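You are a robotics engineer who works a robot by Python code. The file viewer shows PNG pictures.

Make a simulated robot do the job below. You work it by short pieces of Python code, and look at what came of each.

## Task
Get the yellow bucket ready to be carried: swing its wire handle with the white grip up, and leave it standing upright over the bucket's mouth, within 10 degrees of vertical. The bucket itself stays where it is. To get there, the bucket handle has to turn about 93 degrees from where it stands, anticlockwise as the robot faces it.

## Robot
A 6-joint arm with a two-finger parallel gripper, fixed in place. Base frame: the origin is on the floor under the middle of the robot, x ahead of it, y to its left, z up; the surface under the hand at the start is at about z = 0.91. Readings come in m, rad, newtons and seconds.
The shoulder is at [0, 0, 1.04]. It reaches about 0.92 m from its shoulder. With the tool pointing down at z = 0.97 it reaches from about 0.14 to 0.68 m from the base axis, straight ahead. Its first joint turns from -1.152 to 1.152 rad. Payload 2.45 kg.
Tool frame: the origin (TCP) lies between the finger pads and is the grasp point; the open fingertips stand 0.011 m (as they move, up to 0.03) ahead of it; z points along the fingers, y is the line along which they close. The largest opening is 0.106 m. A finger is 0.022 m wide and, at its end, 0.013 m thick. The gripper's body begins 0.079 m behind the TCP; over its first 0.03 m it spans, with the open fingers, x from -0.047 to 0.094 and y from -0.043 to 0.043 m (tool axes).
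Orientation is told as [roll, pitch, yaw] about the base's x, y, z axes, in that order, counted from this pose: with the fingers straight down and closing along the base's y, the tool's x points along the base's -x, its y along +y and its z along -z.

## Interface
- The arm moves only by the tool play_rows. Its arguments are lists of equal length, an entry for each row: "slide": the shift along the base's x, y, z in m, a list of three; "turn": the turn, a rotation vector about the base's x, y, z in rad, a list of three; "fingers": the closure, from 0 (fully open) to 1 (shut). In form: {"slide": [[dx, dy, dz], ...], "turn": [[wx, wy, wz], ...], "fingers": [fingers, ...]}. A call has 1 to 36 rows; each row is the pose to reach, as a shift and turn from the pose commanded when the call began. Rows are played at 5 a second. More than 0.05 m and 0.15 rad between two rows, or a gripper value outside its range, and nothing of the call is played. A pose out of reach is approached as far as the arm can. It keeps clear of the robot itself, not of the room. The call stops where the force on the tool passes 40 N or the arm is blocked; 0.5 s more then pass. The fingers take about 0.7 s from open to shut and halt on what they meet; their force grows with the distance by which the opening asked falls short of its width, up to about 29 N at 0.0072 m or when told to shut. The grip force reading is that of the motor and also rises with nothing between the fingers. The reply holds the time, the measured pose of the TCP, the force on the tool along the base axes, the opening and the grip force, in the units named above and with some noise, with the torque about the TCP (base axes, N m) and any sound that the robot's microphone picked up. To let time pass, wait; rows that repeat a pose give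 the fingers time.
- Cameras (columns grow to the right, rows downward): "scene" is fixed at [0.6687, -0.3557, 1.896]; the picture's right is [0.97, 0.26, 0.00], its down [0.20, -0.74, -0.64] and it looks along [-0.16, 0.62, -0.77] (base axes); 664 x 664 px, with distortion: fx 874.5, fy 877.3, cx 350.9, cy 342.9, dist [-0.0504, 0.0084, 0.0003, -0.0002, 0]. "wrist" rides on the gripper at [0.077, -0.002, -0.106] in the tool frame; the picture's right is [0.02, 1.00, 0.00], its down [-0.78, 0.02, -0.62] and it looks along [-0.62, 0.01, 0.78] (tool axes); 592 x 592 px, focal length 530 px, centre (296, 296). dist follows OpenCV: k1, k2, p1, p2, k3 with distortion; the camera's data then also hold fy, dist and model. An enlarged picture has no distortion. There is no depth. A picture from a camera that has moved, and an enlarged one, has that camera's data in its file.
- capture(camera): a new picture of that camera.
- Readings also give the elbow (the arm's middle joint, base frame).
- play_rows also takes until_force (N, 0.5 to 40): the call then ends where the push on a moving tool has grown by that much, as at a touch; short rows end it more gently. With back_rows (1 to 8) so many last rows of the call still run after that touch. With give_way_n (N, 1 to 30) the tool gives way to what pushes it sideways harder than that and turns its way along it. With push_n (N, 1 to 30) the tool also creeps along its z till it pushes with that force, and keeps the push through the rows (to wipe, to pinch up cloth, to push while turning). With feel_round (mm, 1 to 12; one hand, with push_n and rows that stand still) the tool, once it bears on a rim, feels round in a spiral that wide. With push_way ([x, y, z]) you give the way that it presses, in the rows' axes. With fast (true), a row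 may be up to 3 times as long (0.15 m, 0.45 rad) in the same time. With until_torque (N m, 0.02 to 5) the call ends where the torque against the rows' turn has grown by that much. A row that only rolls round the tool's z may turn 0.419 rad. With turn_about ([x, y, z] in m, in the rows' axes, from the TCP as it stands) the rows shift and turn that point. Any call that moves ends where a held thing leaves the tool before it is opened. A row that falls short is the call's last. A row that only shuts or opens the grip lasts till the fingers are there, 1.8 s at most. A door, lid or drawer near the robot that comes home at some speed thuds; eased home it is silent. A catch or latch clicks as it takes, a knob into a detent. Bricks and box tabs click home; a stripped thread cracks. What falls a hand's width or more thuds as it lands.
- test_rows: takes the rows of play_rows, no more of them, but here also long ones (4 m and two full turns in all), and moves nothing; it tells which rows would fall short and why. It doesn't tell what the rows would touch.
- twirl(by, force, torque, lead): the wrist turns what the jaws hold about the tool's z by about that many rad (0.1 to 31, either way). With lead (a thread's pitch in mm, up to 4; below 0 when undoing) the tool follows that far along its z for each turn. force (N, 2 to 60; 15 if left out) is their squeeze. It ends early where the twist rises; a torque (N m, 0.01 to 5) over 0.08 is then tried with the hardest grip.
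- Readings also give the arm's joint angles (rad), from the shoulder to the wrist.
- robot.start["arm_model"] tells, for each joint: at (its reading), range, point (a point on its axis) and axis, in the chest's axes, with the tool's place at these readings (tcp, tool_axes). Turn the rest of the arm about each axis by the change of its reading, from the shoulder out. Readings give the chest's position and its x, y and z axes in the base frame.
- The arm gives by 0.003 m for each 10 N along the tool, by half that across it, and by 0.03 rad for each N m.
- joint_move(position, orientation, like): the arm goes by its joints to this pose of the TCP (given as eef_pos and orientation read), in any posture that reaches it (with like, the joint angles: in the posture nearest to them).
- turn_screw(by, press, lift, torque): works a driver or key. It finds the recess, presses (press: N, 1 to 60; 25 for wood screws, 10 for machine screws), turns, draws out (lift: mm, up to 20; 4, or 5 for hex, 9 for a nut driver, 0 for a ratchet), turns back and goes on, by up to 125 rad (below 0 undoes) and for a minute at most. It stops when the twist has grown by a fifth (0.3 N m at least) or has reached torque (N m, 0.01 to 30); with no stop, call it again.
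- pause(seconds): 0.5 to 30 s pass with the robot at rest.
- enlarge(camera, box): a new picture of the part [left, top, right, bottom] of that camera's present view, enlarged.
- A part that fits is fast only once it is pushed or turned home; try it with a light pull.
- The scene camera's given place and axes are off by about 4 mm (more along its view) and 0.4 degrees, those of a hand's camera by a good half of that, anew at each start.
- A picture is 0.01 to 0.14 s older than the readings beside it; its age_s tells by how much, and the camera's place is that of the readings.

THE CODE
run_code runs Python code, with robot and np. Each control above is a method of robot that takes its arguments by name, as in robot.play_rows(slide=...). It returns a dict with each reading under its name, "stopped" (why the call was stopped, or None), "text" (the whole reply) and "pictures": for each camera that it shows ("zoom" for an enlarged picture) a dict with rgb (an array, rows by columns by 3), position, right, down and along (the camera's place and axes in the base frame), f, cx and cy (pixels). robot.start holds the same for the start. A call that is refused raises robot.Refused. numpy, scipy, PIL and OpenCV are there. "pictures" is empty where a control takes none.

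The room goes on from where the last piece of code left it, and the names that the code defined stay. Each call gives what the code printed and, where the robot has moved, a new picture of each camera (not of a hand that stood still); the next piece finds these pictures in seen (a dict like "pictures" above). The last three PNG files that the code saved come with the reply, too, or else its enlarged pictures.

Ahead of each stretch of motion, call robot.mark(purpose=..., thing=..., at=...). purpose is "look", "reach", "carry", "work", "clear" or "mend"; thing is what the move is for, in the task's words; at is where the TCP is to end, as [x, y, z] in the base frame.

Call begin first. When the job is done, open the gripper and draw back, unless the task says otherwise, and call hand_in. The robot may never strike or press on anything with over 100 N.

Request:
begin()

```text
The code runs in /workdir/runs/start0.
time: 0.0
eef_pos: [0.4118, 0.0463, 1.2291]
orientation: [0.0, -0.001, 0.0]
contact_force: [-0.5, -0.1, 0.4]
ft_torque: [-0.01, 0.0, -0.03]
grip_width: 0.1059
grip_force: 0.0
joint angles: [-0.113, 0.15, 0.0, 1.194, 0.0, 1.571, 0.113]
elbow: [0.0448, 0.0049, 1.3473]
chest position: [-0.0007, 0.0001, 1.04]
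chest axes: [[1.0, 0.0, 0.0], [0.0, 1.0, 0.0], [0.0, 0.0, 1.0]]
at 0 s; pictures: scene, wrist
```

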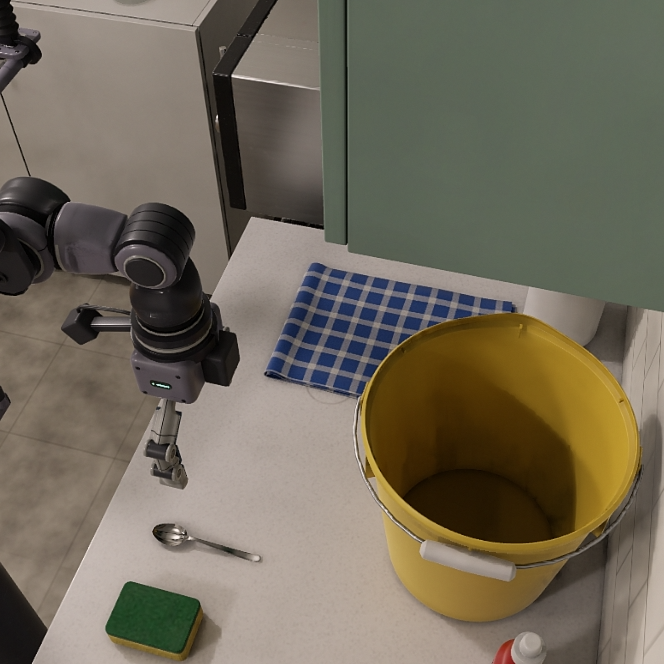

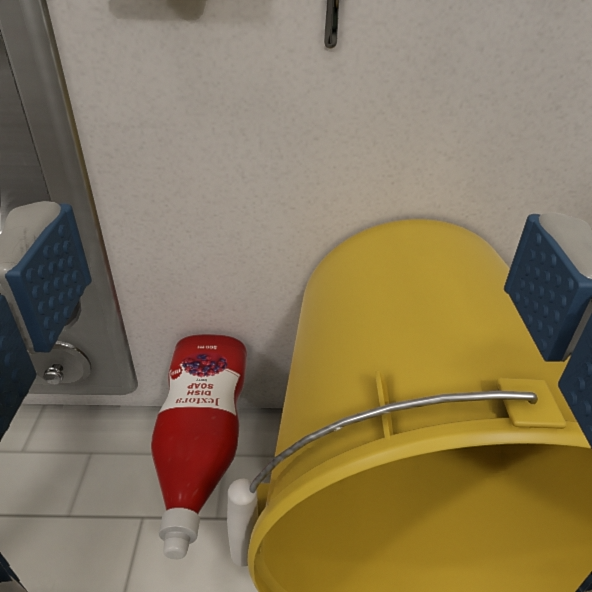

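```python
import json
s=robot.start
print({k:(v if k!='pictures' else None) for k,v in s.items()})
for c,p in s['pictures'].items():
    print(c,{k:v for k,v in p.items() if k!='rgb'})
z1=robot.enlarge(camera='scene',box=[330,290,664,624])
print({k:v for k,v in z1['pictures']['zoom'].items() if k!='rgb'}, z1['pictures']['zoom']['rgb'].shape)
```

```text
{'stopped': None, 'text': 'time: 0.0\neef_pos: [0.4118, 0.0463, 1.2291]\norientation: [0.0, -0.001, 0.0]\ncontact_force: [-0.5, -0.1, 0.4]\nft_torque: [-0.01, 0.0, -0.03]\ngrip_width: 0.1059\ngrip_force: 0.0\njoint angles: [-0.113, 0.15, 0.0, 1.194, 0.0, 1.571, 0.113]\nelbow: [0.0448, 0.0049, 1.3473]\nchest position: [-0.0007, 0.0001, 1.04]\nchest axes: [[1.0, 0.0, 0.0], [0.0, 1.0, 0.0], [0.0, 0.0, 1.0]]', 'time': 0.0, 'eef_pos': [0.4118, 0.0463, 1.2291], 'orientation': [0.0, -0.001, 0.0], 'contact_force': [-0.5, -0.1, 0.4], 'ft_torque': [-0.01, 0.0, -0.03], 'grip_width': 0.1059, 'grip_force': 0.0, 'joint angles': [-0.113, 0.15, 0.0, 1.194, 0.0, 1.571, 0.113], 'elbow': [0.0448, 0.0049, 1.3473], 'chest position': [-0.0007, 0.0001, 1.04], 'chest axes': [[1.0, 0.0, 0.0], [0.0, 1.0, 0.0], [0.0, 0.0, 1.0]], 'pictures': None, 'arm_model': {'at': [-0.11275, 0.15062, 0.0, 1.19346, -0.00017, 1.57027, 0.11275], 'range': [[-1.11701, 1.11701], [-0.90757, 1.46608], [0.0, 0.0], [0.48869, 2.9147], [-2.86234, 2.86234], [-2.00713, 2.00713], [-3.00197, 3.00197]], 'point': [[0.0, 0.0, -0.115], [0.0, 0.0, 0.0], [0.014, 0.0016, 0.0925], [0.0465, 0.0053, 0.3085], [0.3126, 0.0354, 0.4146], [0.412, 0.0467, 0.4146], [0.412, 0.0467, 0.3506]], 'axis': [[0.0, 0.0, -1.0], [0.0, 0.0, 0.0], [0.0, 0.0, 0.0], [0.0, 0.0, 0.0], [0.9937, 0.1125, 0.0], [-0.1125, 0.9936, -0.0002], [0.0005, -0.0001, -1.0]], 'slides': [False, False, False, False, False, False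, False], 'tcp': [0.4121, 0.0466, 0.1886], 'tool_axes': [[-1.0, 0.0, -0.0005], [0.0, 1.0, -0.0001], [0.0005, -0.0001, -1.0]]}}
scene {'position': array([ 0.6687, -0.3557,  1.896 ]), 'right': array([0.9669, 0.2552, 0.    ]), 'down': array([ 0.1963, -0.7437, -0.6391]), 'along': array([-0.1631,  0.6179, -0.7691]), 'f': 874.5, 'cx': 350.9, 'cy': 342.9, 'fy': 877.3, 'dist': array([-0.0504,  0.0084,  0.0003, -0.0002,  0.    ]), 'model': 'radial', 'age_s': 0.122}
wrist {'position': array([0.3351, 0.0459, 1.3343]), 'right': array([-2.240e-02,  9.998e-01, -1.000e-04]), 'down': array([0.7823, 0.0176, 0.6226]), 'along': array([ 0.6224,  0.0139, -0.7825]), 'f': 530.5, 'cx': 296.0, 'cy': 296.0, 'age_s': 0.097}
{'position': array([ 0.6687, -0.3557,  1.896 ]), 'right': array([0.9669, 0.2552, 0.    ]), 'down': array([ 0.1963, -0.7437, -0.6391]), 'along': array([-0.1631,  0.6179, -0.7691]), 'f': 1719.4, 'cx': 41.2, 'cy': 105.6, 'age_s': 0.122} (664, 664, 3)
at 0 s; pictures: 002_zoom.png
```

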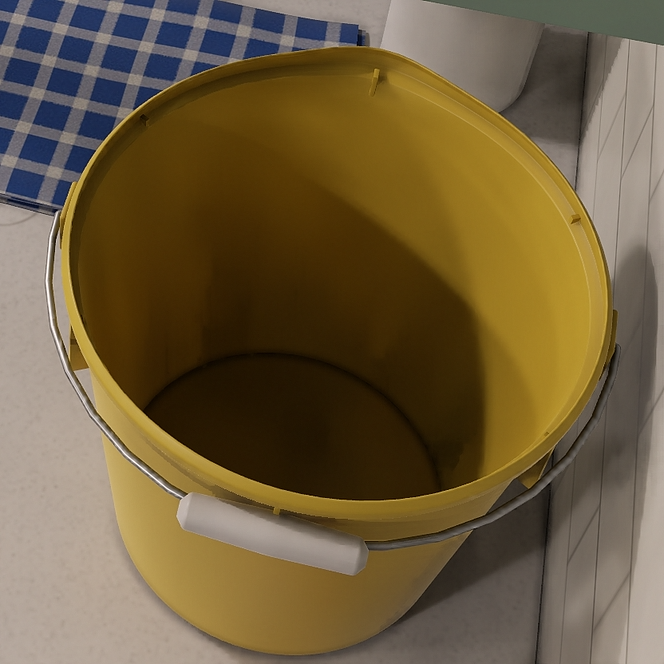

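```python
from PIL import Image
Z={}
def zoom(name,cam,box):
    r=robot.enlarge(camera=cam,box=box); p=r['pictures']['zoom']; Z[name]=p
    Image.fromarray(p['rgb']).save(name+'.png'); return p
zoom('s_grip','scene',[400,490,540,630])
zoom('w_grip','wrist',[190,440,340,590])
zoom('w_piv','wrist',[442,340,592,490])
```

```text
at 0 s; pictures: s_grip.png, w_grip.png, w_piv.png
```

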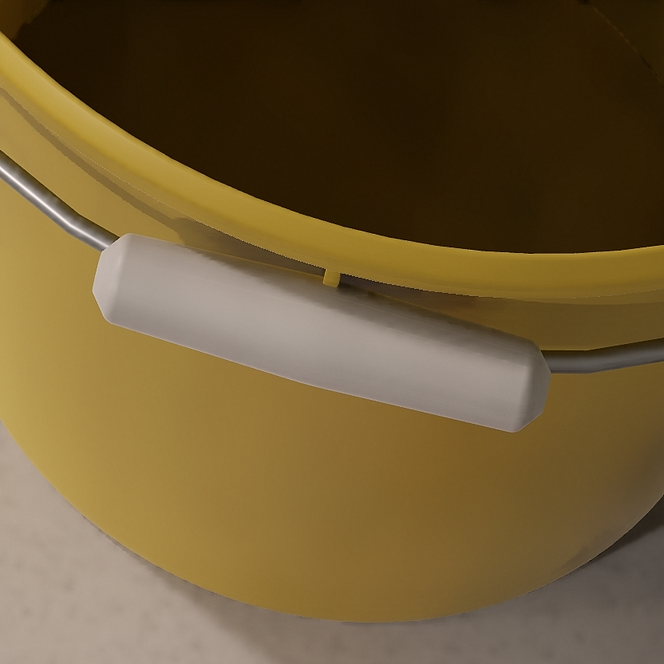

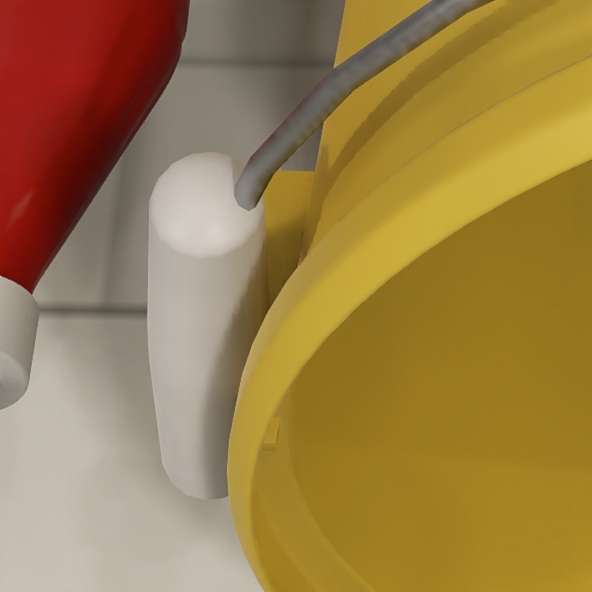

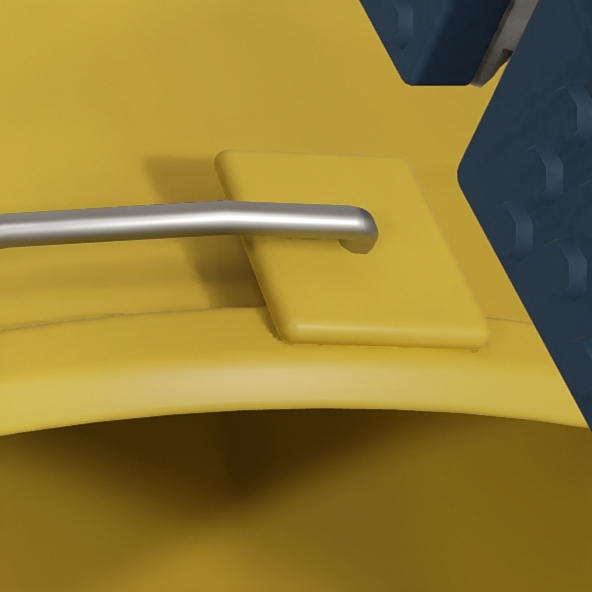

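```python
zoom('s_pl','scene',[320,360,440,480])
zoom('s_pr','scene',[554,420,664,530])
zoom('s_cab','scene',[200,0,664,464])
```

```text
at 0 s; pictures: s_pl.png, s_pr.png, s_cab.png
```

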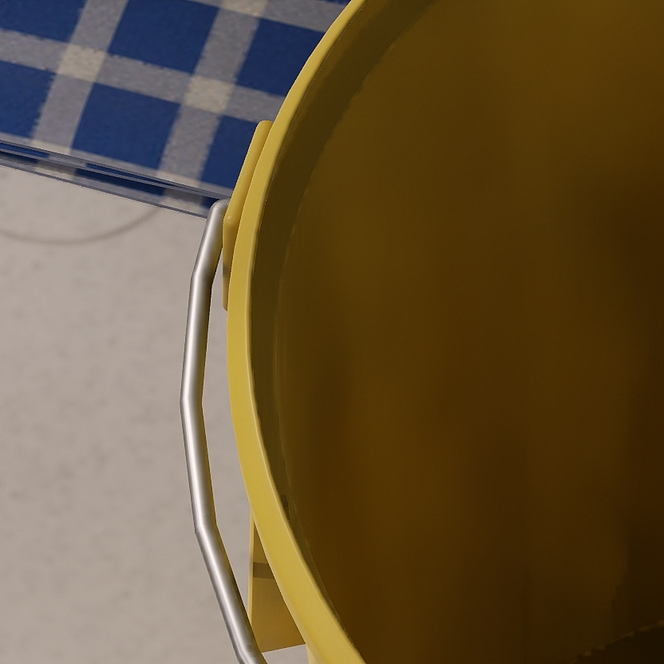

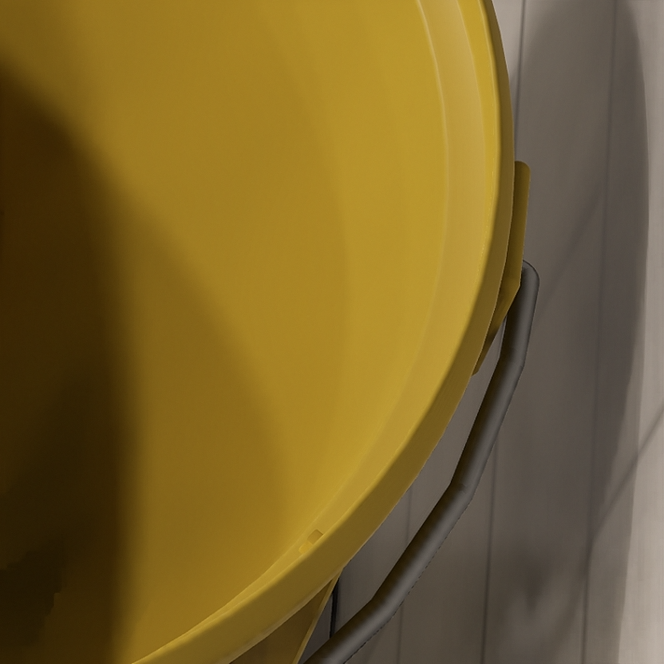

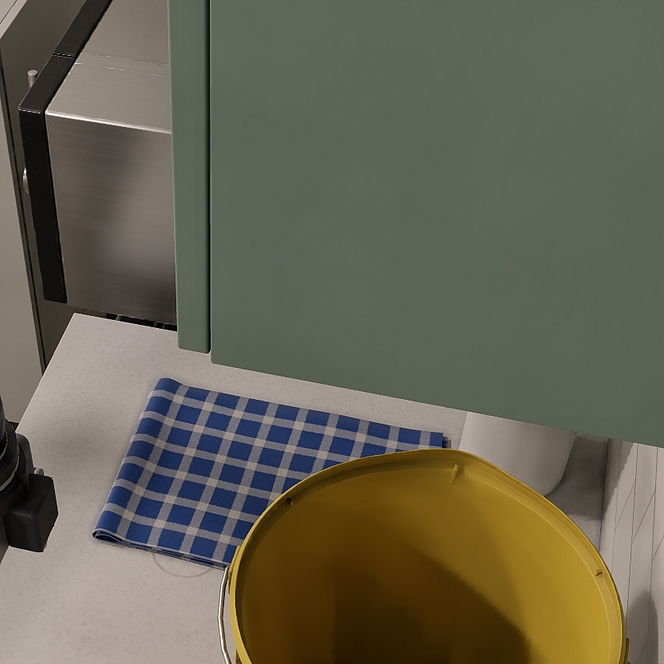

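```python
import cv2
def ray(p,uv):
    u,v=uv
    if 'dist' in p:
        K=np.array([[p['f'],0,p['cx']],[0,p['fy'],p['cy']],[0,0,1]])
        x,y=cv2.undistortPoints(np.array([[[u,v]]],float),K,np.array(p['dist']))[0,0]
    else:
        x=(u-p['cx'])/p['f']; y=(v-p['cy'])/p['f']
    d=np.array(p['along'])+x*np.array(p['right'])+y*np.array(p['down'])
    return np.array(p['position']),d/np.linalg.norm(d)
def proj(p,P):
    d=np.array(P)-p['position']; z=d@p['along']; x=d@p['right']/z; y=d@p['down']/z
    if 'dist' in p:
        k1,k2,p1,p2,k3=p['dist']; r2=x*x+y*y; s=1+k1*r2+k2*r2*r2
        x,y=x*s+2*p1*x*y+p2*(r2+2*x*x), y*s+p1*(r2+2*y*y)+2*p2*x*y
    return np.array([p['cx']+p['f']*x,p['cy']+p.get('fy',p['f'])*y])
def tri(*obs):
    A=np.zeros((3,3));b=np.zeros(3);R=[ray(p,uv) for p,uv in obs]
    for o,d in R:
        M=np.eye(3)-np.outer(d,d);A+=M;b+=M@o
    P=np.linalg.solve(A,b)
    return P,[np.linalg.norm(np.cross(P-o,d)) for o,d in R]
def onz(p,uv,z):
    o,d=ray(p,uv);return o+d*(z-o[2])/d[2]
np.set_printoptions(precision=4,suppress=True)
Pn,e=tri((Z['s_pl'],(217,207)),(Z['w_piv'],(363,222)));print('near pivot',Pn,e)
Gn,e=tri((Z['s_grip'],(110,243)),(Z['w_grip'],(246,197)));print('wire in grip',Gn,e)
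Gc,e=tri((Z['s_grip'],(100,275)),(Z['w_grip'],(207,202)));print('grip end centre',Gc,e)
Pf=onz(Z['s_pr'],(529,272),Pn[2]);print('far pivot',Pf)
Gf=onz(Z['s_grip'],(547,362),Gn[2]);print('far wire in grip',Gf)
Gcf=onz(Z['s_grip'],(543,390),Gc[2]);print('far grip end',Gcf)
print(np.degrees(np.arctan2(*(Pf-Pn)[1::-1])),np.degrees(np.arctan2(*(Gf-Gn)[1::-1])),(Pf+Pn)/2,(Gf+Gn)/2,np.linalg.norm(Pf-Pn),np.linalg.norm(Gf-Gn))
S0=robot.start['pictures']['scene'];W0=robot.start['pictures']['wrist']
print('soap top',tri((S0,(530,645)),(W0,(175,548))))
print('spoon end',tri((S0,(261,559)),(W0,(331,46))))
print('wall',onz(S0,(603,600),.91),onz(S0,(626,330),.91),onz(W0,(100,405),.91))
print('counter',onz(S0,(251,217),.91),onz(S0,(45,640),.91))
for z in (1.3,1.35,1.4,1.45,1.5):
    print(z,onz(S0,(326,241),z),onz(S0,(348,251),z),onz(S0,(660,311),z))
```

```text
near pivot [0.539  0.1704 1.1557] [np.float64(0.0004893478827341635), np.float64(0.0004893478827340467)]
wire in grip [0.6372 0.0263 1.1508] [np.float64(0.0011071273715119842), np.float64(0.0011071273715118617)]
grip end centre [0.637  0.0195 1.1514] [np.float64(0.0003250312124373717), np.float64(0.00032503121243737844)]
far pivot [0.8312 0.161  1.1557]
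far wire in grip [0.7249 0.0244 1.1508]
far grip end [0.725  0.018  1.1514]
-1.836383346090583 -1.272962524731263 [0.6851 0.1657 1.1557] [0.6811 0.0253 1.1508] 0.29234795511730577 0.08776335772156016
soap top (array([ 0.749 , -0.0387,  1.133 ]), [np.float64(0.0006569150943220494), np.float64(0.0006569150943220339)])
spoon end (array([0.4378, 0.077 , 0.9057]), [np.float64(0.003384827009088002), np.float64(0.003384827009087896)])
wall [0.8499 0.1305 0.91  ] [0.8501 0.5654 0.91  ] [ 0.8481 -0.1822  0.91  ]
counter [0.2291 0.6571 0.91  ] [ 0.2316 -0.0833  0.91  ]
1.3 [0.4856 0.2423 1.3   ] [0.5101 0.2343 1.3   ] [0.8075 0.2325 1.3   ]
1.35 [0.5009 0.1921 1.35  ] [0.5234 0.1848 1.35  ] [0.7959 0.1832 1.35  ]
1.4 [0.5163 0.1419 1.4   ] [0.5367 0.1353 1.4   ] [0.7843 0.1338 1.4   ]
1.45 [0.5317 0.0918 1.45  ] [0.55   0.0858 1.45  ] [0.7726 0.0845 1.45  ]
1.5 [0.547  0.0416 1.5   ] [0.5633 0.0363 1.5   ] [0.761  0.0351 1.5   ]
at 0 s; pictures: none, as the robot has not moved
```

```python
p=zoom('s_hand','scene',[0,170,330,500])
from PIL import ImageDraw
im=Image.fromarray(p['rgb']).resize((1328,1328));d=ImageDraw.Draw(im)
T0=np.array(robot.start['eef_pos']);R0=np.array([[-1,0,0],[0,1,0],[0,0,-1.]]).T
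def dl(a,b,col,pp=p,s=2,dd=d):
    dd.line([tuple(proj(pp,a)*s),tuple(proj(pp,b)*s)],fill=col,width=1)
for zz,col in ((-0.079,'red'),(-0.109,'yellow'),(-0.16,'cyan')):
    c=[T0+R0@np.array([x,y,zz]) for x,y in ((-.047,-.043),(.094,-.043),(.094,.043),(-.047,.043))]
    for i in range(4): dl(c[i],c[(i+1)%4],col)
dl(T0,T0+R0@np.array([0,0,-.226]),'lime')
im.save('s_hand.png')
```

```text
at 0 s; pictures: s_hand.png
```

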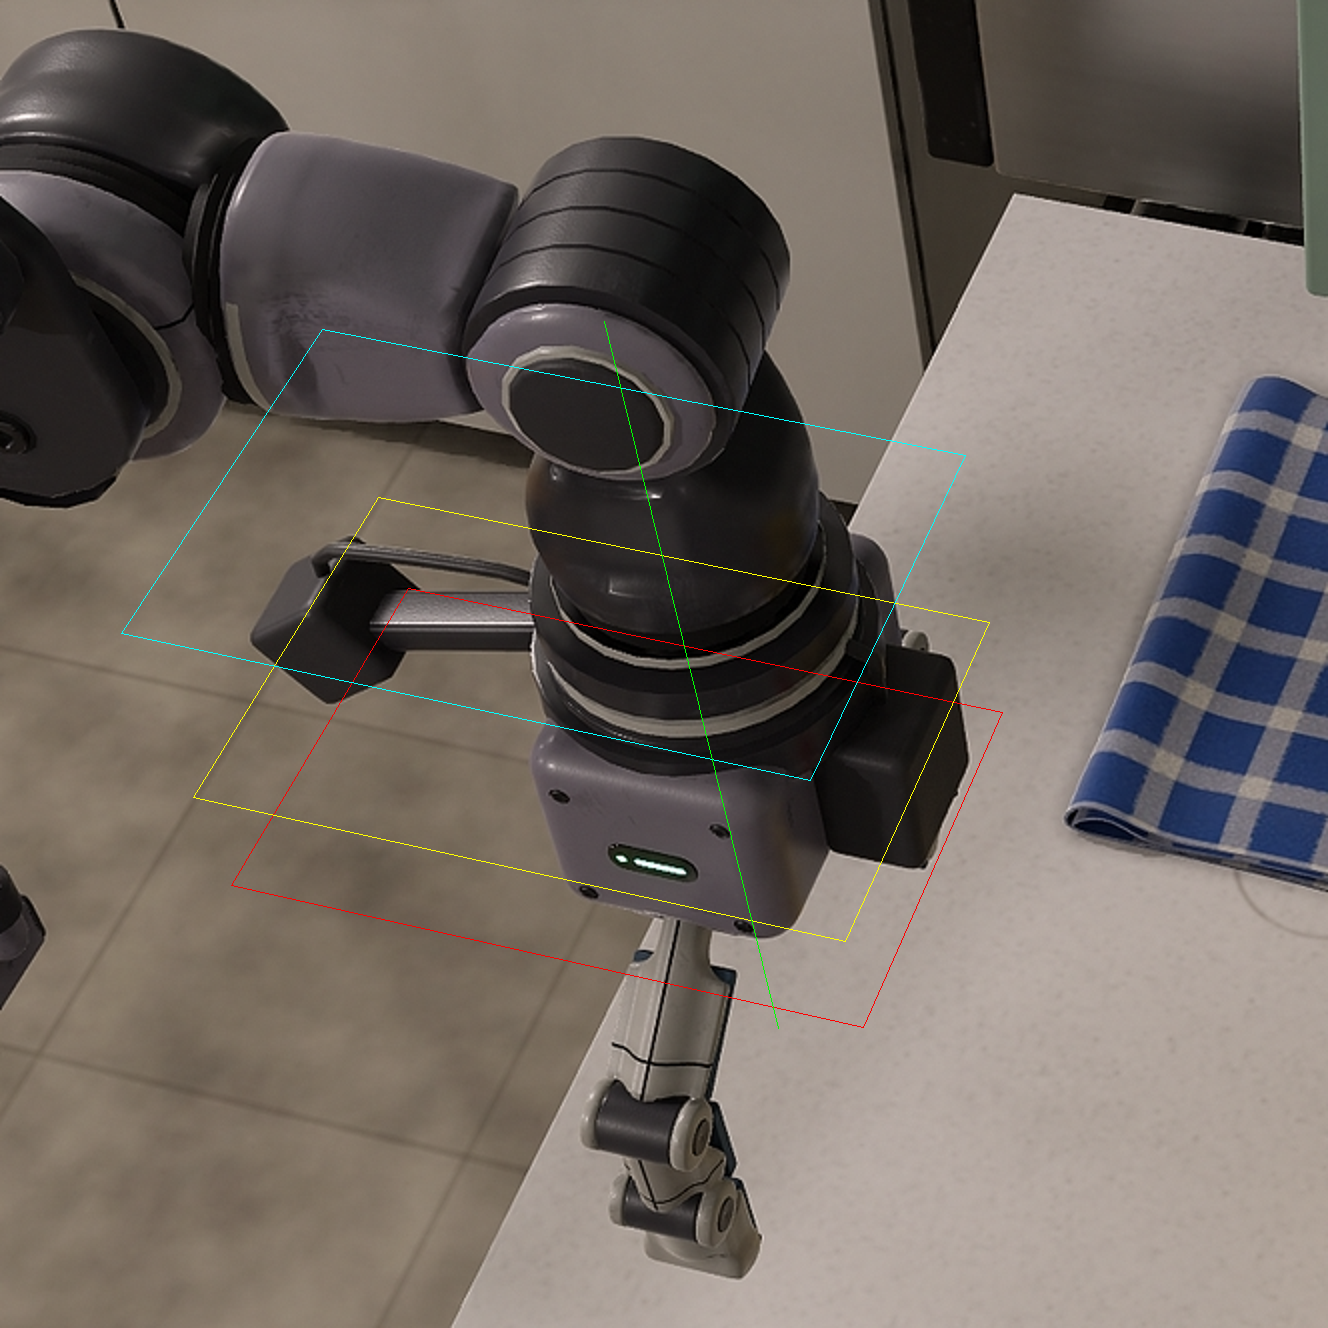

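```python
from scipy.optimize import least_squares
from scipy.ndimage import gaussian_filter
def refine(p,pts,vertical=True,w=10):
    g=gaussian_filter(p['rgb'][...,:2].astype(float).mean(2),1.5);out=[]
    for u,v in pts:
        if vertical:
            c=np.abs(np.gradient(g[:,u]));lo=max(v-w,0);out.append((u,lo+np.argmax(c[lo:v+w])))
        else:
            c=np.abs(np.gradient(g[v]));lo=max(u-w,0);out.append((lo+np.argmax(c[lo:u+w]),v))
    return [(p,o) for o in out]
obs=refine(Z['s_grip'],[(5,36),(100,113),(200,172),(300,213),(400,240),(500,252),(600,252),(658,247)])
obs+=refine(Z['w_grip'],[(588,162),(500,205),(400,270),(300,365)])
obs+=refine(Z['w_piv'],[(3,436),(200,412),(350,408),(570,425)])
obs+=refine(Z['s_pl'],[(247,350),(262,450),(300,550),(350,640),(262,200),(300,100)],False,7)
def res(x):
    return [np.linalg.norm(onz(p,uv,x[2])[:2]-x[:2])-x[3] for p,uv in obs]
r=least_squares(res,[.685,.166,1.17,.13]);print(r.x,np.array(res(r.x))*1000)
rim=r.x
for nm,pts in (('s_pl',[(227,350),(258,540),(280,110)]),('s_pr',[(514,150),(450,430),(300,610),(495,5)]),('w_grip',[(228,470),(245,560),(265,320)]),('s_grip',[(330,268),(560,302),(100,165)])):
    for dz in (0,-.003,-.006):
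        print(nm,dz,[round(float(np.linalg.norm(onz(Z[nm],uv,rim[2]+dz)[:2]-rim[:2])),4) for uv in pts])
# grip diameter
o=Z['w_grip'];print('dia end',(265-150)/o['f']*((Gc+[.005,0,0]-o['position'])@o['along']))
o=Z['s_grip'];print('dia mid',100/o['f']*(((Gc+Gcf)/2-o['position'])@o['along']))
print('rib',tri((Z['w_grip'],(275,172)),(Z['s_grip'],(330,330))))
print('soap base',onz(W0,(210,336),.91),onz(W0,(245,350),.91),onz(W0,(175,348),.91))
```

```text
[0.6855 0.1643 1.176  0.1351] [-0.4247 -0.4353 -0.2251 -0.2492 -0.1642 -0.0474 -0.167  -0.0874  0.0786
  0.3796  0.7285  1.6383 -0.4136 -0.3168 -0.1655  0.3179 -0.1505 -0.2308
 -0.3436 -0.2988  0.1055  0.4713]
s_pl 0 [0.1389, 0.1408, 0.138]
s_pl -0.003 [0.1388, 0.1402, 0.1388]
s_pl -0.006 [0.1388, 0.1395, 0.1396]
s_pr 0 [0.1378, 0.1399, 0.1412, 0.1376]
s_pr -0.003 [0.1386, 0.1398, 0.1405, 0.1388]
s_pr -0.006 [0.1394, 0.1397, 0.1398, 0.14]
w_grip 0 [0.1417, 0.1408, 0.1464]
w_grip -0.003 [0.1418, 0.1424, 0.1446]
w_grip -0.006 [0.1421, 0.1443, 0.1429]
s_grip 0 [0.1443, 0.1451, 0.1438]
s_grip -0.003 [0.1427, 0.1436, 0.1424]
s_grip -0.006 [0.1411, 0.1422, 0.1409]
dia end 0.01832988827577315
dia mid 0.019542519286957848
rib (array([0.6821, 0.031 , 1.1203]), [np.float64(0.004320271730900825), np.float64(0.004320271730900716)])
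soap base [ 0.7303 -0.0388  0.91  ] [ 0.7506 -0.0016  0.91  ] [ 0.7492 -0.079   0.91  ]
at 0 s; pictures: none, as the robot has not moved
```

```python
from scipy.spatial.transform import Rotation as Rot, Slerp
def Rz(a):return Rot.from_rotvec([0,0,a]).as_matrix()
def Ry(a):return Rot.from_rotvec([0,a,0]).as_matrix()
def Rx(a):return Rot.from_rotvec([a,0,0]).as_matrix()
def Rof(r): return Rot.from_euler('xyz',r['orientation']).as_matrix()@R0
def eul(R): return Rot.from_matrix(R@R0.T).as_euler('xyz')
def fk(q):
    R=Rz(-q[0])@Ry(q[1]);e=np.array([0,0,1.04])+R@[0,0,.312]
    R=R@Ry(q[3]-1.19346-.15062);w=e+R@[.3678,0,.1061]
    R=R@Rx(q[4])@Ry(q[5]-np.pi/2)@Rz(-q[6])@R0
    return w+R[:,2]*.226,R,w,e
def ik(P,R,q0):
    def f(x):
        q=np.insert(x,2,0);p,r,_,_=fk(q);return np.r_[p-P,.3*Rot.from_matrix(r@R.T).as_rotvec()]
    s=least_squares(f,np.delete(q0,2));return np.insert(s.x,2,0),s.cost
q0=np.array(robot.start['joint angles']);print(fk(q0)[:2])
def Rg(psi):
    z=np.array([np.cos(psi),np.sin(psi),0]);x=np.array([-np.sin(psi),np.cos(psi),0]);return np.c_[x,np.cross(z,x),z]
H=np.array([.685,.165,1.1557]);ax=np.array([np.cos(-.028),np.sin(-.028),0])
Pg=np.array([.634,.004,1.151]);RG=Rg(np.radians(20))
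q=np.array([0.2,.3,0,1.8,-.7,-.9,0])
print('pre',ik(Pg-.08*RG[:,2],RG,q))
for a in np.radians([0,15,30,45,60,75,92]):
    M=Rot.from_rotvec(-ax*a).as_matrix();q,c=ik(H+M@(Pg-H),M@RG,q);print(round(np.degrees(a)),q,c<1e-9,fk(q)[0],fk(q)[2])
def rows(cur,poses):
    P,R=cur
    return dict(slide=[(p-P).tolist() for p,_ in poses],turn=[Rot.from_matrix(r@R.T).as_rotvec().tolist() for _,r in poses])
def ease(n): 
    t=np.arange(1,n+1)/n;return .5*t+.5*(3*t*t-2*t**3)
P1=np.array([.52,0.0,1.225]);R1=Ry(-np.radians(76))@R0
q1,c=ik(P1,R1,np.array([0,0,0,1.8,0,-.2,0]));print(q1,c)
path1=[fk(q0+(q1-q0)*t)[:2] for t in ease(14)]
print(np.array([p for p,_ in path1]))
print(robot.test_rows(**rows((T0,R0),path1),fingers=[0]*14)['text'])
```

```text
(array([0.4117, 0.0467, 1.2286]), array([[-1.    , -0.    , -0.0001],
       [ 0.    ,  1.    , -0.    ],
       [ 0.0001, -0.    , -1.    ]]))
pre (array([ 0.2828,  0.1088,  0.    ,  2.0633, -0.7822, -0.9935,  2.0677]), np.float64(3.4015738402018016e-28))
0 [ 0.1721  0.3051  0.      1.829  -0.6797 -0.9142  2.0291] True [0.634 0.004 1.151] [ 0.4216 -0.0733  1.151 ]
15 [ 0.1555  0.2162  0.      1.7552 -0.8221 -0.6984  1.9649] True [0.6341 0.0083 1.1932] [ 0.4218 -0.0661  1.2147]
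30 [ 0.1009  0.1577  0.      1.661  -0.9968 -0.4772  1.9413] True [0.6345 0.0234 1.2328] [ 0.4225 -0.0428  1.2744]
45 [ 0.0111  0.1334  0.      1.5522 -1.3016 -0.2566  2.0467] True [0.6352 0.0482 1.2672] [ 0.4236 -0.0047  1.326 ]
60 [-0.1064  0.1446  0.      1.4352 -2.5657 -0.1065  3.1045] True [0.6362 0.0811 1.294 ] [0.425  0.0454 1.366 ]
75 [-0.2394  0.1903  0.      1.316  -3.7918 -0.2568  4.1156] True [0.6372 0.1198 1.3113] [0.4266 0.1041 1.3917]
92 [-0.3897  0.2776  0.      1.1867 -4.116  -0.4894  4.1871] True [0.6386 0.1673 1.3181] [0.4286 0.1761 1.4013]
[ 0.     -0.2491  0.      2.0385 -0.     -0.201   0.    ] 8.684448839190929e-31
[[0.4215 0.0458 1.2227]
 [0.4339 0.0443 1.2158]
 [0.4481 0.0423 1.209 ]
 [0.4633 0.0398 1.203 ]
 [0.4785 0.0366 1.1986]
 [0.4927 0.0328 1.1961]
 [0.505  0.0286 1.1958]
 [0.5148 0.0239 1.1975]
 [0.5216 0.0191 1.2009]
 [0.5254 0.0144 1.2056]
 [0.5265 0.0099 1.2109]
 [0.5253 0.0059 1.2163]
 [0.5229 0.0025 1.2211]
 [0.52   0.     1.225 ]]
every row is in reach
at 0 s; pictures: scene, wrist
```

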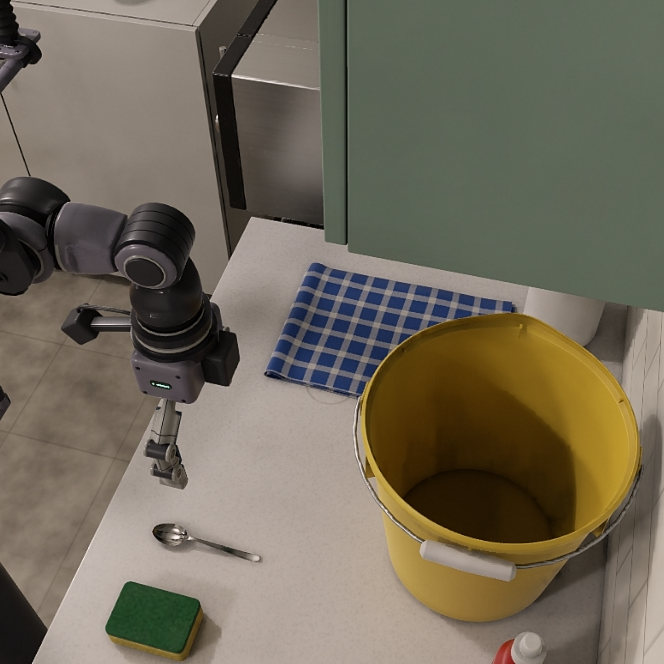

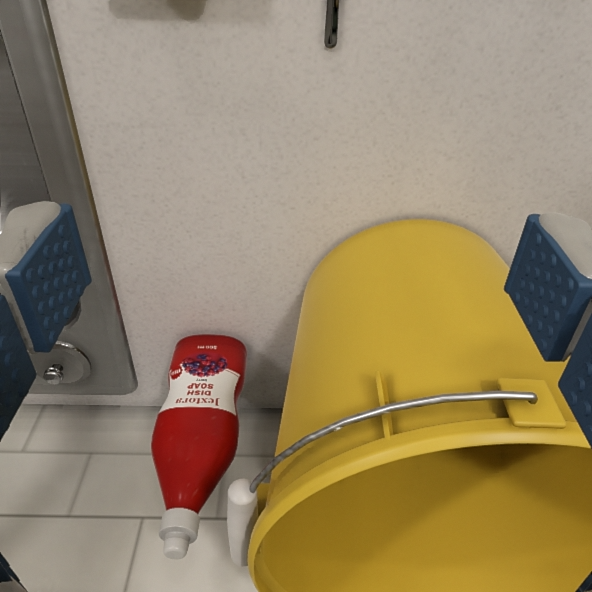

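```python
P1=np.array([.515,0.005,1.205]);R1=Ry(-np.radians(74))@R0
q1,c=ik(P1,R1,np.array([0,0,0,1.8,0,-.2,0]));print(q1)
robot.mark(purpose='reach',thing='white grip of the bucket handle',at=[.632,.010,1.151])
r=robot.joint_move(position=P1.tolist(),orientation=eul(R1).tolist(),like=q1.tolist());print(r['text'])
```

```text
[-0.0168 -0.2514  0.      2.0732  0.0817 -0.1991 -0.0754]
time: 2.4
eef_pos: [0.5149, 0.0052, 1.2052]
orientation: [0.007, -1.293, -0.008]
contact_force: [0.0, 0.3, 0.9]
ft_torque: [-0.02, -0.01, 0.02]
grip_width: 0.1059
grip_force: 0.0
joint angles: [-0.019, -0.26, 0.0, 1.834, -0.08, 0.278, 0.084]
elbow: [-0.0798, 0.0002, 1.3421]
chest position: [-0.0007, 0.0001, 1.04]
chest axes: [[1.0, 0.0, 0.0], [0.0, 1.0, 0.0], [0.0, 0.0, 1.0]]
at 2 s; pictures: scene, wrist
```

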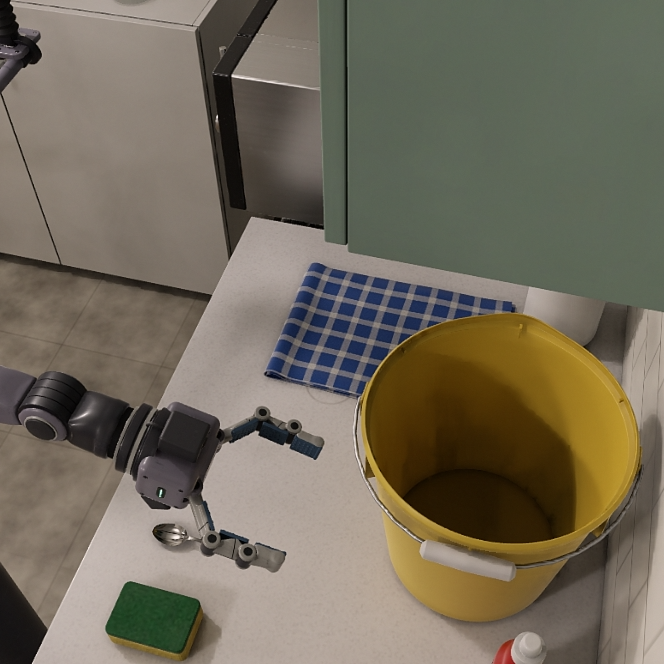

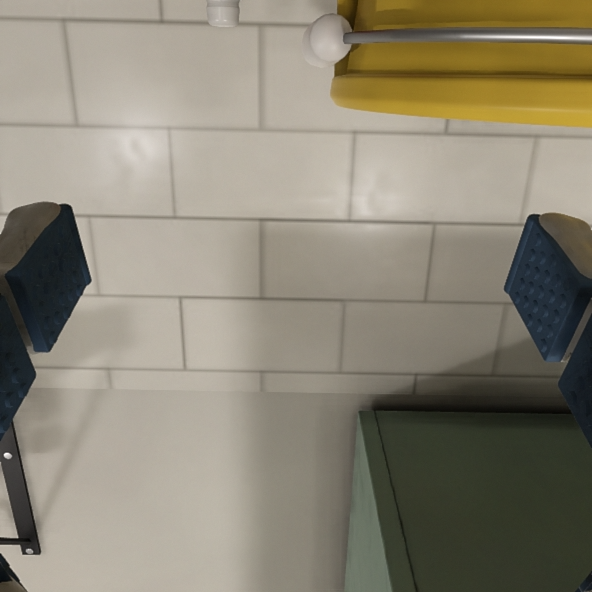

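```python
W1=seen['wrist'];S1=seen['scene']
def fk(q):
    A=Rz(-q[0]);e=np.array([0,0,1.04])+A@Ry(q[1])@[0,0,.312]
    w=e+A@Ry(q[3])@[0,0,.288]+A@[.1,0,0]
    R=A@Rx(q[4])@Ry(q[5]-np.pi/2)@Rz(-q[6])@R0
    return w+R[:,2]*.226,R,w,e
print(fk(np.array(r['joint angles']))[0],eul(fk(np.array(r['joint angles']))[1]))
def onx(p,uv,x):
    o,d=ray(p,uv);return o+d*(x-o[0])/d[0]
print('cab corner on wall',onx(W1,(360,411),.85))
o,a=ray(S0,(348,251));_,b=ray(S0,(660,311));n=np.cross(a,b)
for uv in ((360,411),(393,590)):
    o2,d=ray(W1,uv);print('cab edge',o2+d*((o-o2)@n)/(d@n))
zoom('w1_grip','wrist',[280,0,420,140]);zoom('s1_hand','scene',[130,380,350,600]);zoom('w1_f','wrist',[0,180,200,380])
```

```text
[0.5152 0.0048 1.2048] [ 0.0029 -1.2937 -0.0068]
cab corner on wall [0.85   0.0783 1.477 ]
cab edge [0.8254 0.0744 1.4599]
cab edge [0.6329 0.0737 1.4618]
at 2 s; pictures: w1_grip.png, s1_hand.png, w1_f.png
```

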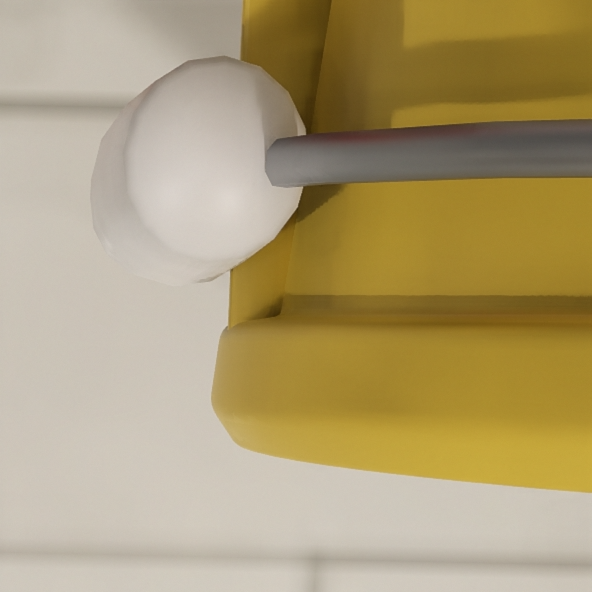

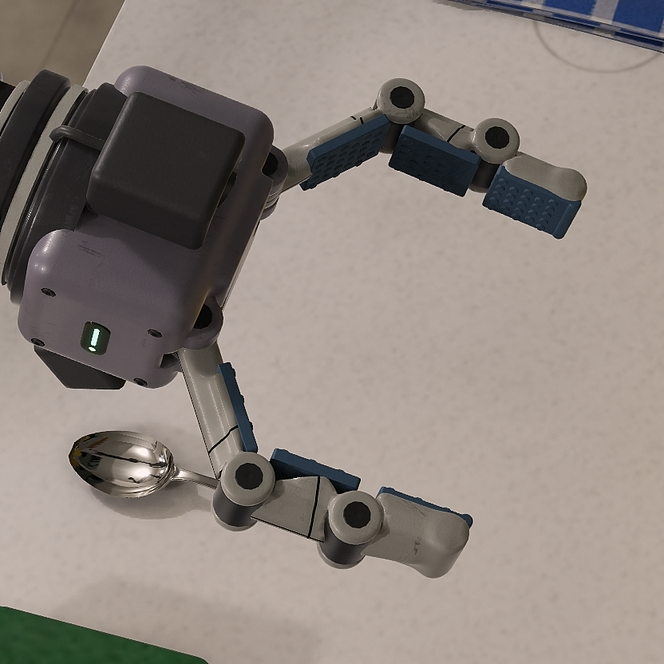

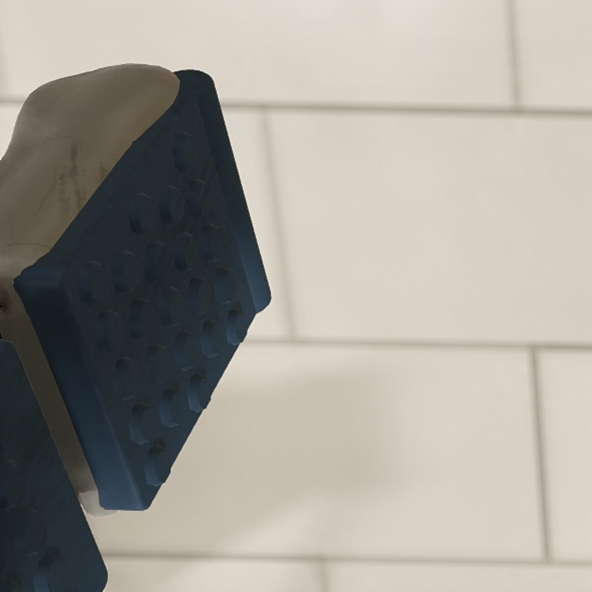

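```python
w=Z['w1_grip']
print(tri((Z['s_grip'],(110,243)),(Z['w_grip'],(246,197)),(w,(280,162))))
print(tri((Z['w_grip'],(246,197)),(w,(280,162))))
print(tri((Z['s_grip'],(100,275)),(Z['w_grip'],(207,202)),(w,(215,160))))
print(tri((Z['w_grip'],(207,202)),(w,(215,160))))
print('end circle',[onx(w,uv,.642) for uv in ((125,165),(306,135),(222,56),(210,260))])
print('mid',[onx(w,uv,.681) for uv in ((91,195),(180,285))])
print('rim',[onx(w,uv,.678) for uv in ((212,400),(222,330),(240,447),(230,300),(283,300),(328,0))])
# pads in tool frame
Pc,Rc=np.array(r['eef_pos']),Rof(r)
def ontool(p,uv,y,P=Pc,R=Rc):
    o,d=ray(p,uv);o=R.T@(o-P);d=R.T@d;return o+d*(y-o[1])/d[1]
print([ontool(Z['w1_f'],uv,-.053) for uv in ((210,74),(271,303),(148,508),(62,275))])
psi=np.radians(25);RG=Rg(psi)
corner=np.array([.660,.0235,1.151])
Pg=corner-.011*RG[:,0]-.029*RG[:,2];print(Pg)
q=np.array([0.2,.3,0,1.8,1.57,.7,0])
qp,c=ik(Pg-.06*RG[:,2],RG,q);print('pre',qp,c)
for a in np.radians([0,15,30,45,60,75,92]):
    M=Rot.from_rotvec(-ax*a).as_matrix();q,c=ik(H+M@(Pg-H),M@RG,q);print(round(np.degrees(a)),q,c<1e-9,fk(q)[0],fk(q)[2])
poses=[(Pg-.06*RG[:,2],RG),(Pg,RG)]+[(H+Rot.from_rotvec(-ax*a).as_matrix()@(Pg-H),Rot.from_rotvec(-ax*a).as_matrix()@RG) for a in np.radians(np.arange(6,97,6))]
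print(robot.test_rows(**rows((Pc,Rc),poses),fingers=[0]*len(poses))['text'])
```

```text
(array([0.6381, 0.0267, 1.1478]), [np.float64(0.002143971712195359), np.float64(0.0021717127538017733), np.float64(0.002357327466955325)])
(array([0.6444, 0.0259, 1.1453]), [np.float64(0.0011179747690645428), np.float64(0.0011179747690645177)])
(array([0.6379, 0.0201, 1.148 ]), [np.float64(0.0016362032058965766), np.float64(0.0024997923793741304), np.float64(0.0026146588158942256)])
(array([0.6464, 0.0195, 1.1452]), [np.float64(0.0010958133819698572), np.float64(0.001095813381969895)])
end circle [array([0.642 , 0.0113, 1.1458]), array([0.642 , 0.0292, 1.1427]), array([0.642 , 0.0205, 1.1359]), array([0.642 , 0.0202, 1.1543])]
mid [array([0.681 , 0.0084, 1.1468]), array([0.681 , 0.0191, 1.1562])]
rim [array([0.678 , 0.0232, 1.1687]), array([0.678 , 0.0241, 1.161 ]), array([0.678 , 0.0268, 1.1739]), array([0.678 , 0.0249, 1.1577]), array([0.678 , 0.0311, 1.1576]), array([0.678 , 0.0343, 1.1267])]
[array([ 0.0137, -0.053 ,  0.008 ]), array([-0.0093, -0.053 ,  0.0077]), array([-0.0069, -0.053 , -0.0209]), array([ 0.0145, -0.053 , -0.0208])]
[0.6384 0.0013 1.151 ]
pre [ 0.3055  0.2637  0.      2.2922  1.5708  0.7419 -0.    ] 2.575854873830454e-20
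0 [0.214  0.3855 0.     2.2375 1.5708 0.6504 0.    ] True [0.6384 0.0013 1.151 ] [ 0.4335 -0.0942  1.151 ]
15 [ 0.1966  0.2628  0.      2.0053  1.3724  0.6286 -0.0739] True [0.6385 0.0057 1.1939] [ 0.4338 -0.0864  1.2201]
30 [ 0.1394  0.1852  0.      1.7876  1.1381  0.5633 -0.1042] True [0.6389 0.021  1.2341] [ 0.4345 -0.0609  1.2847]
45 [ 0.045   0.155   0.      1.5974  0.8088  0.4765 -0.0263] True [0.6396 0.0463 1.269 ] [ 0.4356 -0.0196  1.3406]
60 [-0.0793  0.1702  0.      1.4442  0.3162  0.4203  0.2292] True [0.6406 0.0797 1.2962] [0.4372 0.0347 1.3839]
75 [-0.2206  0.2258  0.      1.3342 -0.2439  0.462   0.5623] True [0.6417 0.119  1.3138] [0.4389 0.0984 1.4116]
92 [-0.3805  0.3276  0.      1.2659 -0.6901  0.6192  0.7532] True [0.643  0.1672 1.3207] [0.4411 0.1764 1.4219]
every row is in reach
at 2 s; pictures: scene, wrist
```

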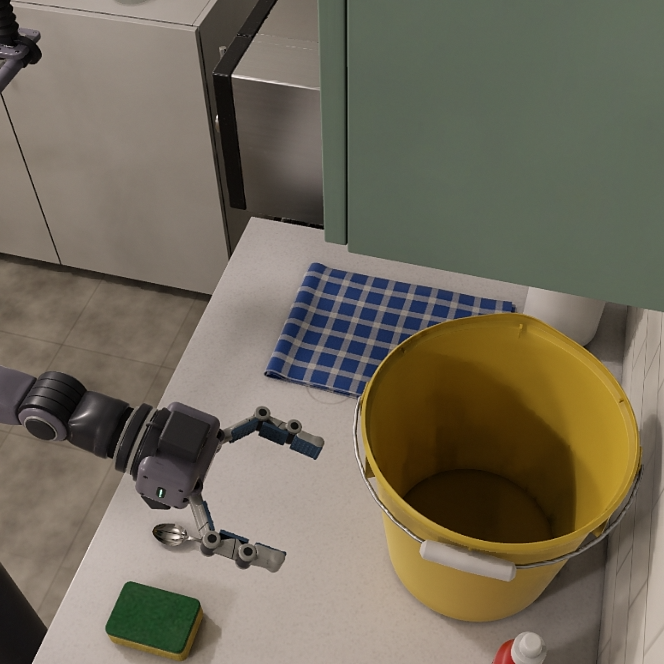

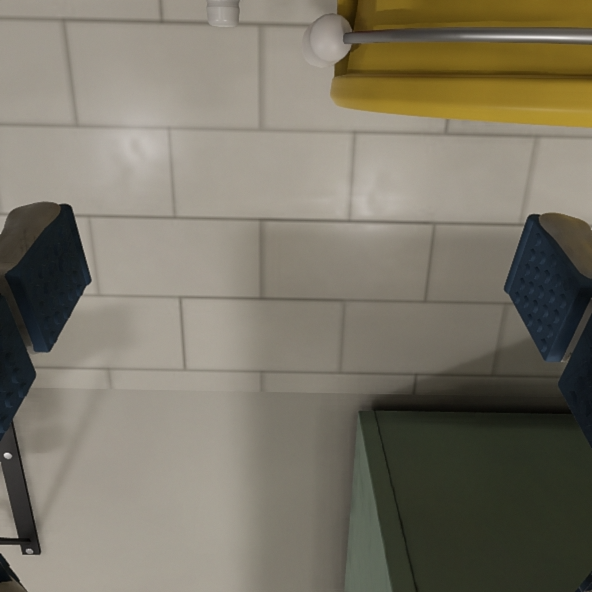

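```python
Pg[2]=1.149
Ppre=Pg-.045*RG[:,2]
def interp(A,B,ts):
    s=Slerp([0,1],Rot.from_matrix([A[1],B[1]]));return [(A[0]+(B[0]-A[0])*t,s(min(t,1)).as_matrix()) for t in ts]
cur=(P1,R1)
n=16;path=interp(cur,(Ppre,RG),ease(n))
fing=np.minimum(np.arange(1,n+1)/9,1)*.58
robot.mark(purpose='reach',thing='white grip of the bucket handle',at=Pg.tolist())
r=robot.play_rows(**rows(cur,path),fingers=fing.tolist());print(r['text']);print(Ppre,eul(RG))
cur=(Ppre,RG);r2=r
print(Rot.from_matrix(Rof(r)@RG.T).as_rotvec())
```

```text
time: 6.0
eef_pos: [0.5968, -0.0189, 1.1491]
orientation: [1.573, 0.0, -1.136]
contact_force: [0.3, 0.5, 0.3]
ft_torque: [-0.01, 0.02, 0.01]
grip_width: 0.044
grip_force: 0.0
joint angles: [0.281, 0.298, 0.0, 2.293, 1.574, 0.714, -0.003]
elbow: [0.0916, -0.0261, 1.3368]
joints allow a turn about the tool's z of: [2.967, -2.967]
chest position: [-0.0007, 0.0001, 1.04]
chest axes: [[1.0, 0.0, 0.0], [0.0, 1.0, 0.0], [0.0, 0.0, 1.0]]
[ 0.5976 -0.0177  1.149 ] [ 1.5708  0.     -1.1345]
[ 0.0009 -0.002  -0.0015]
at 6 s; pictures: scene, wrist
```

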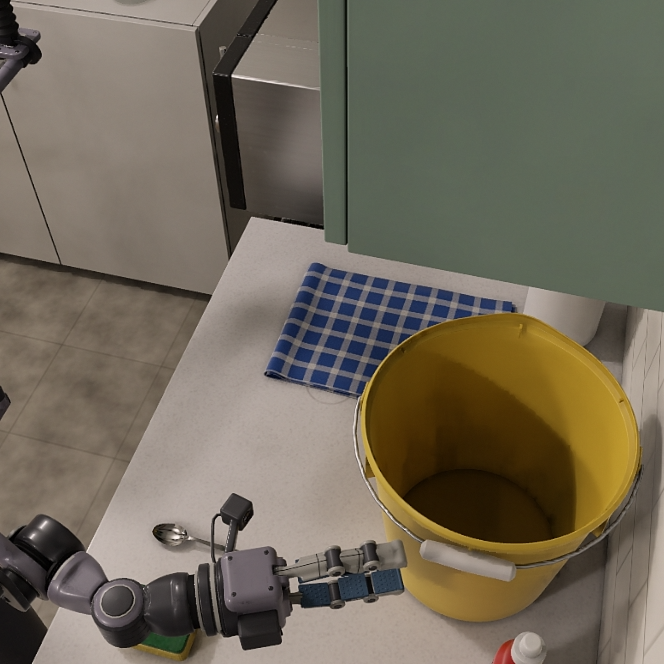

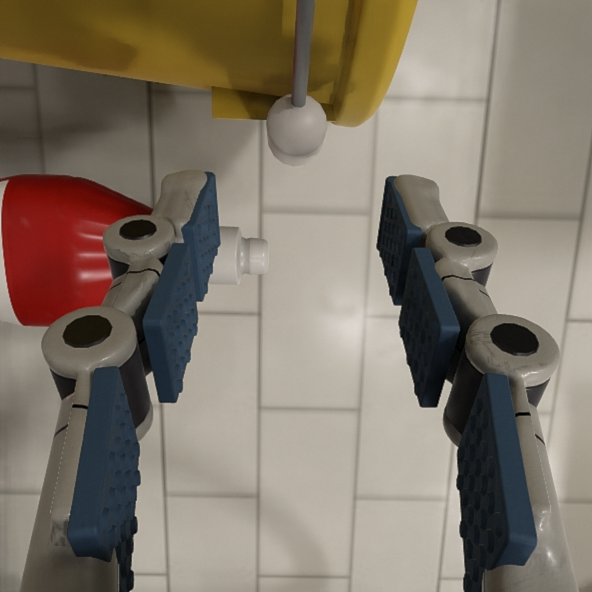

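```python
W2=seen['wrist'];S2=seen['scene']
zoom('w2_grip','wrist',[230,50,380,200]);zoom('w2_f','wrist',[170,110,430,370]);zoom('s2_f','scene',[340,500,460,620])
print({k:v for k,v in W2.items() if k!='rgb'})
```

```text
{'position': array([0.4691, 0.0079, 1.1463]), 'right': array([-0.0114,  0.0188,  0.9997]), 'down': array([-0.2335, -0.9722,  0.0157]), 'along': array([ 0.9723, -0.2334,  0.0156]), 'f': 530.5, 'cx': 296.0, 'cy': 296.0, 'age_s': 0.12}
at 6 s; pictures: w2_grip.png, w2_f.png, s2_f.png
```

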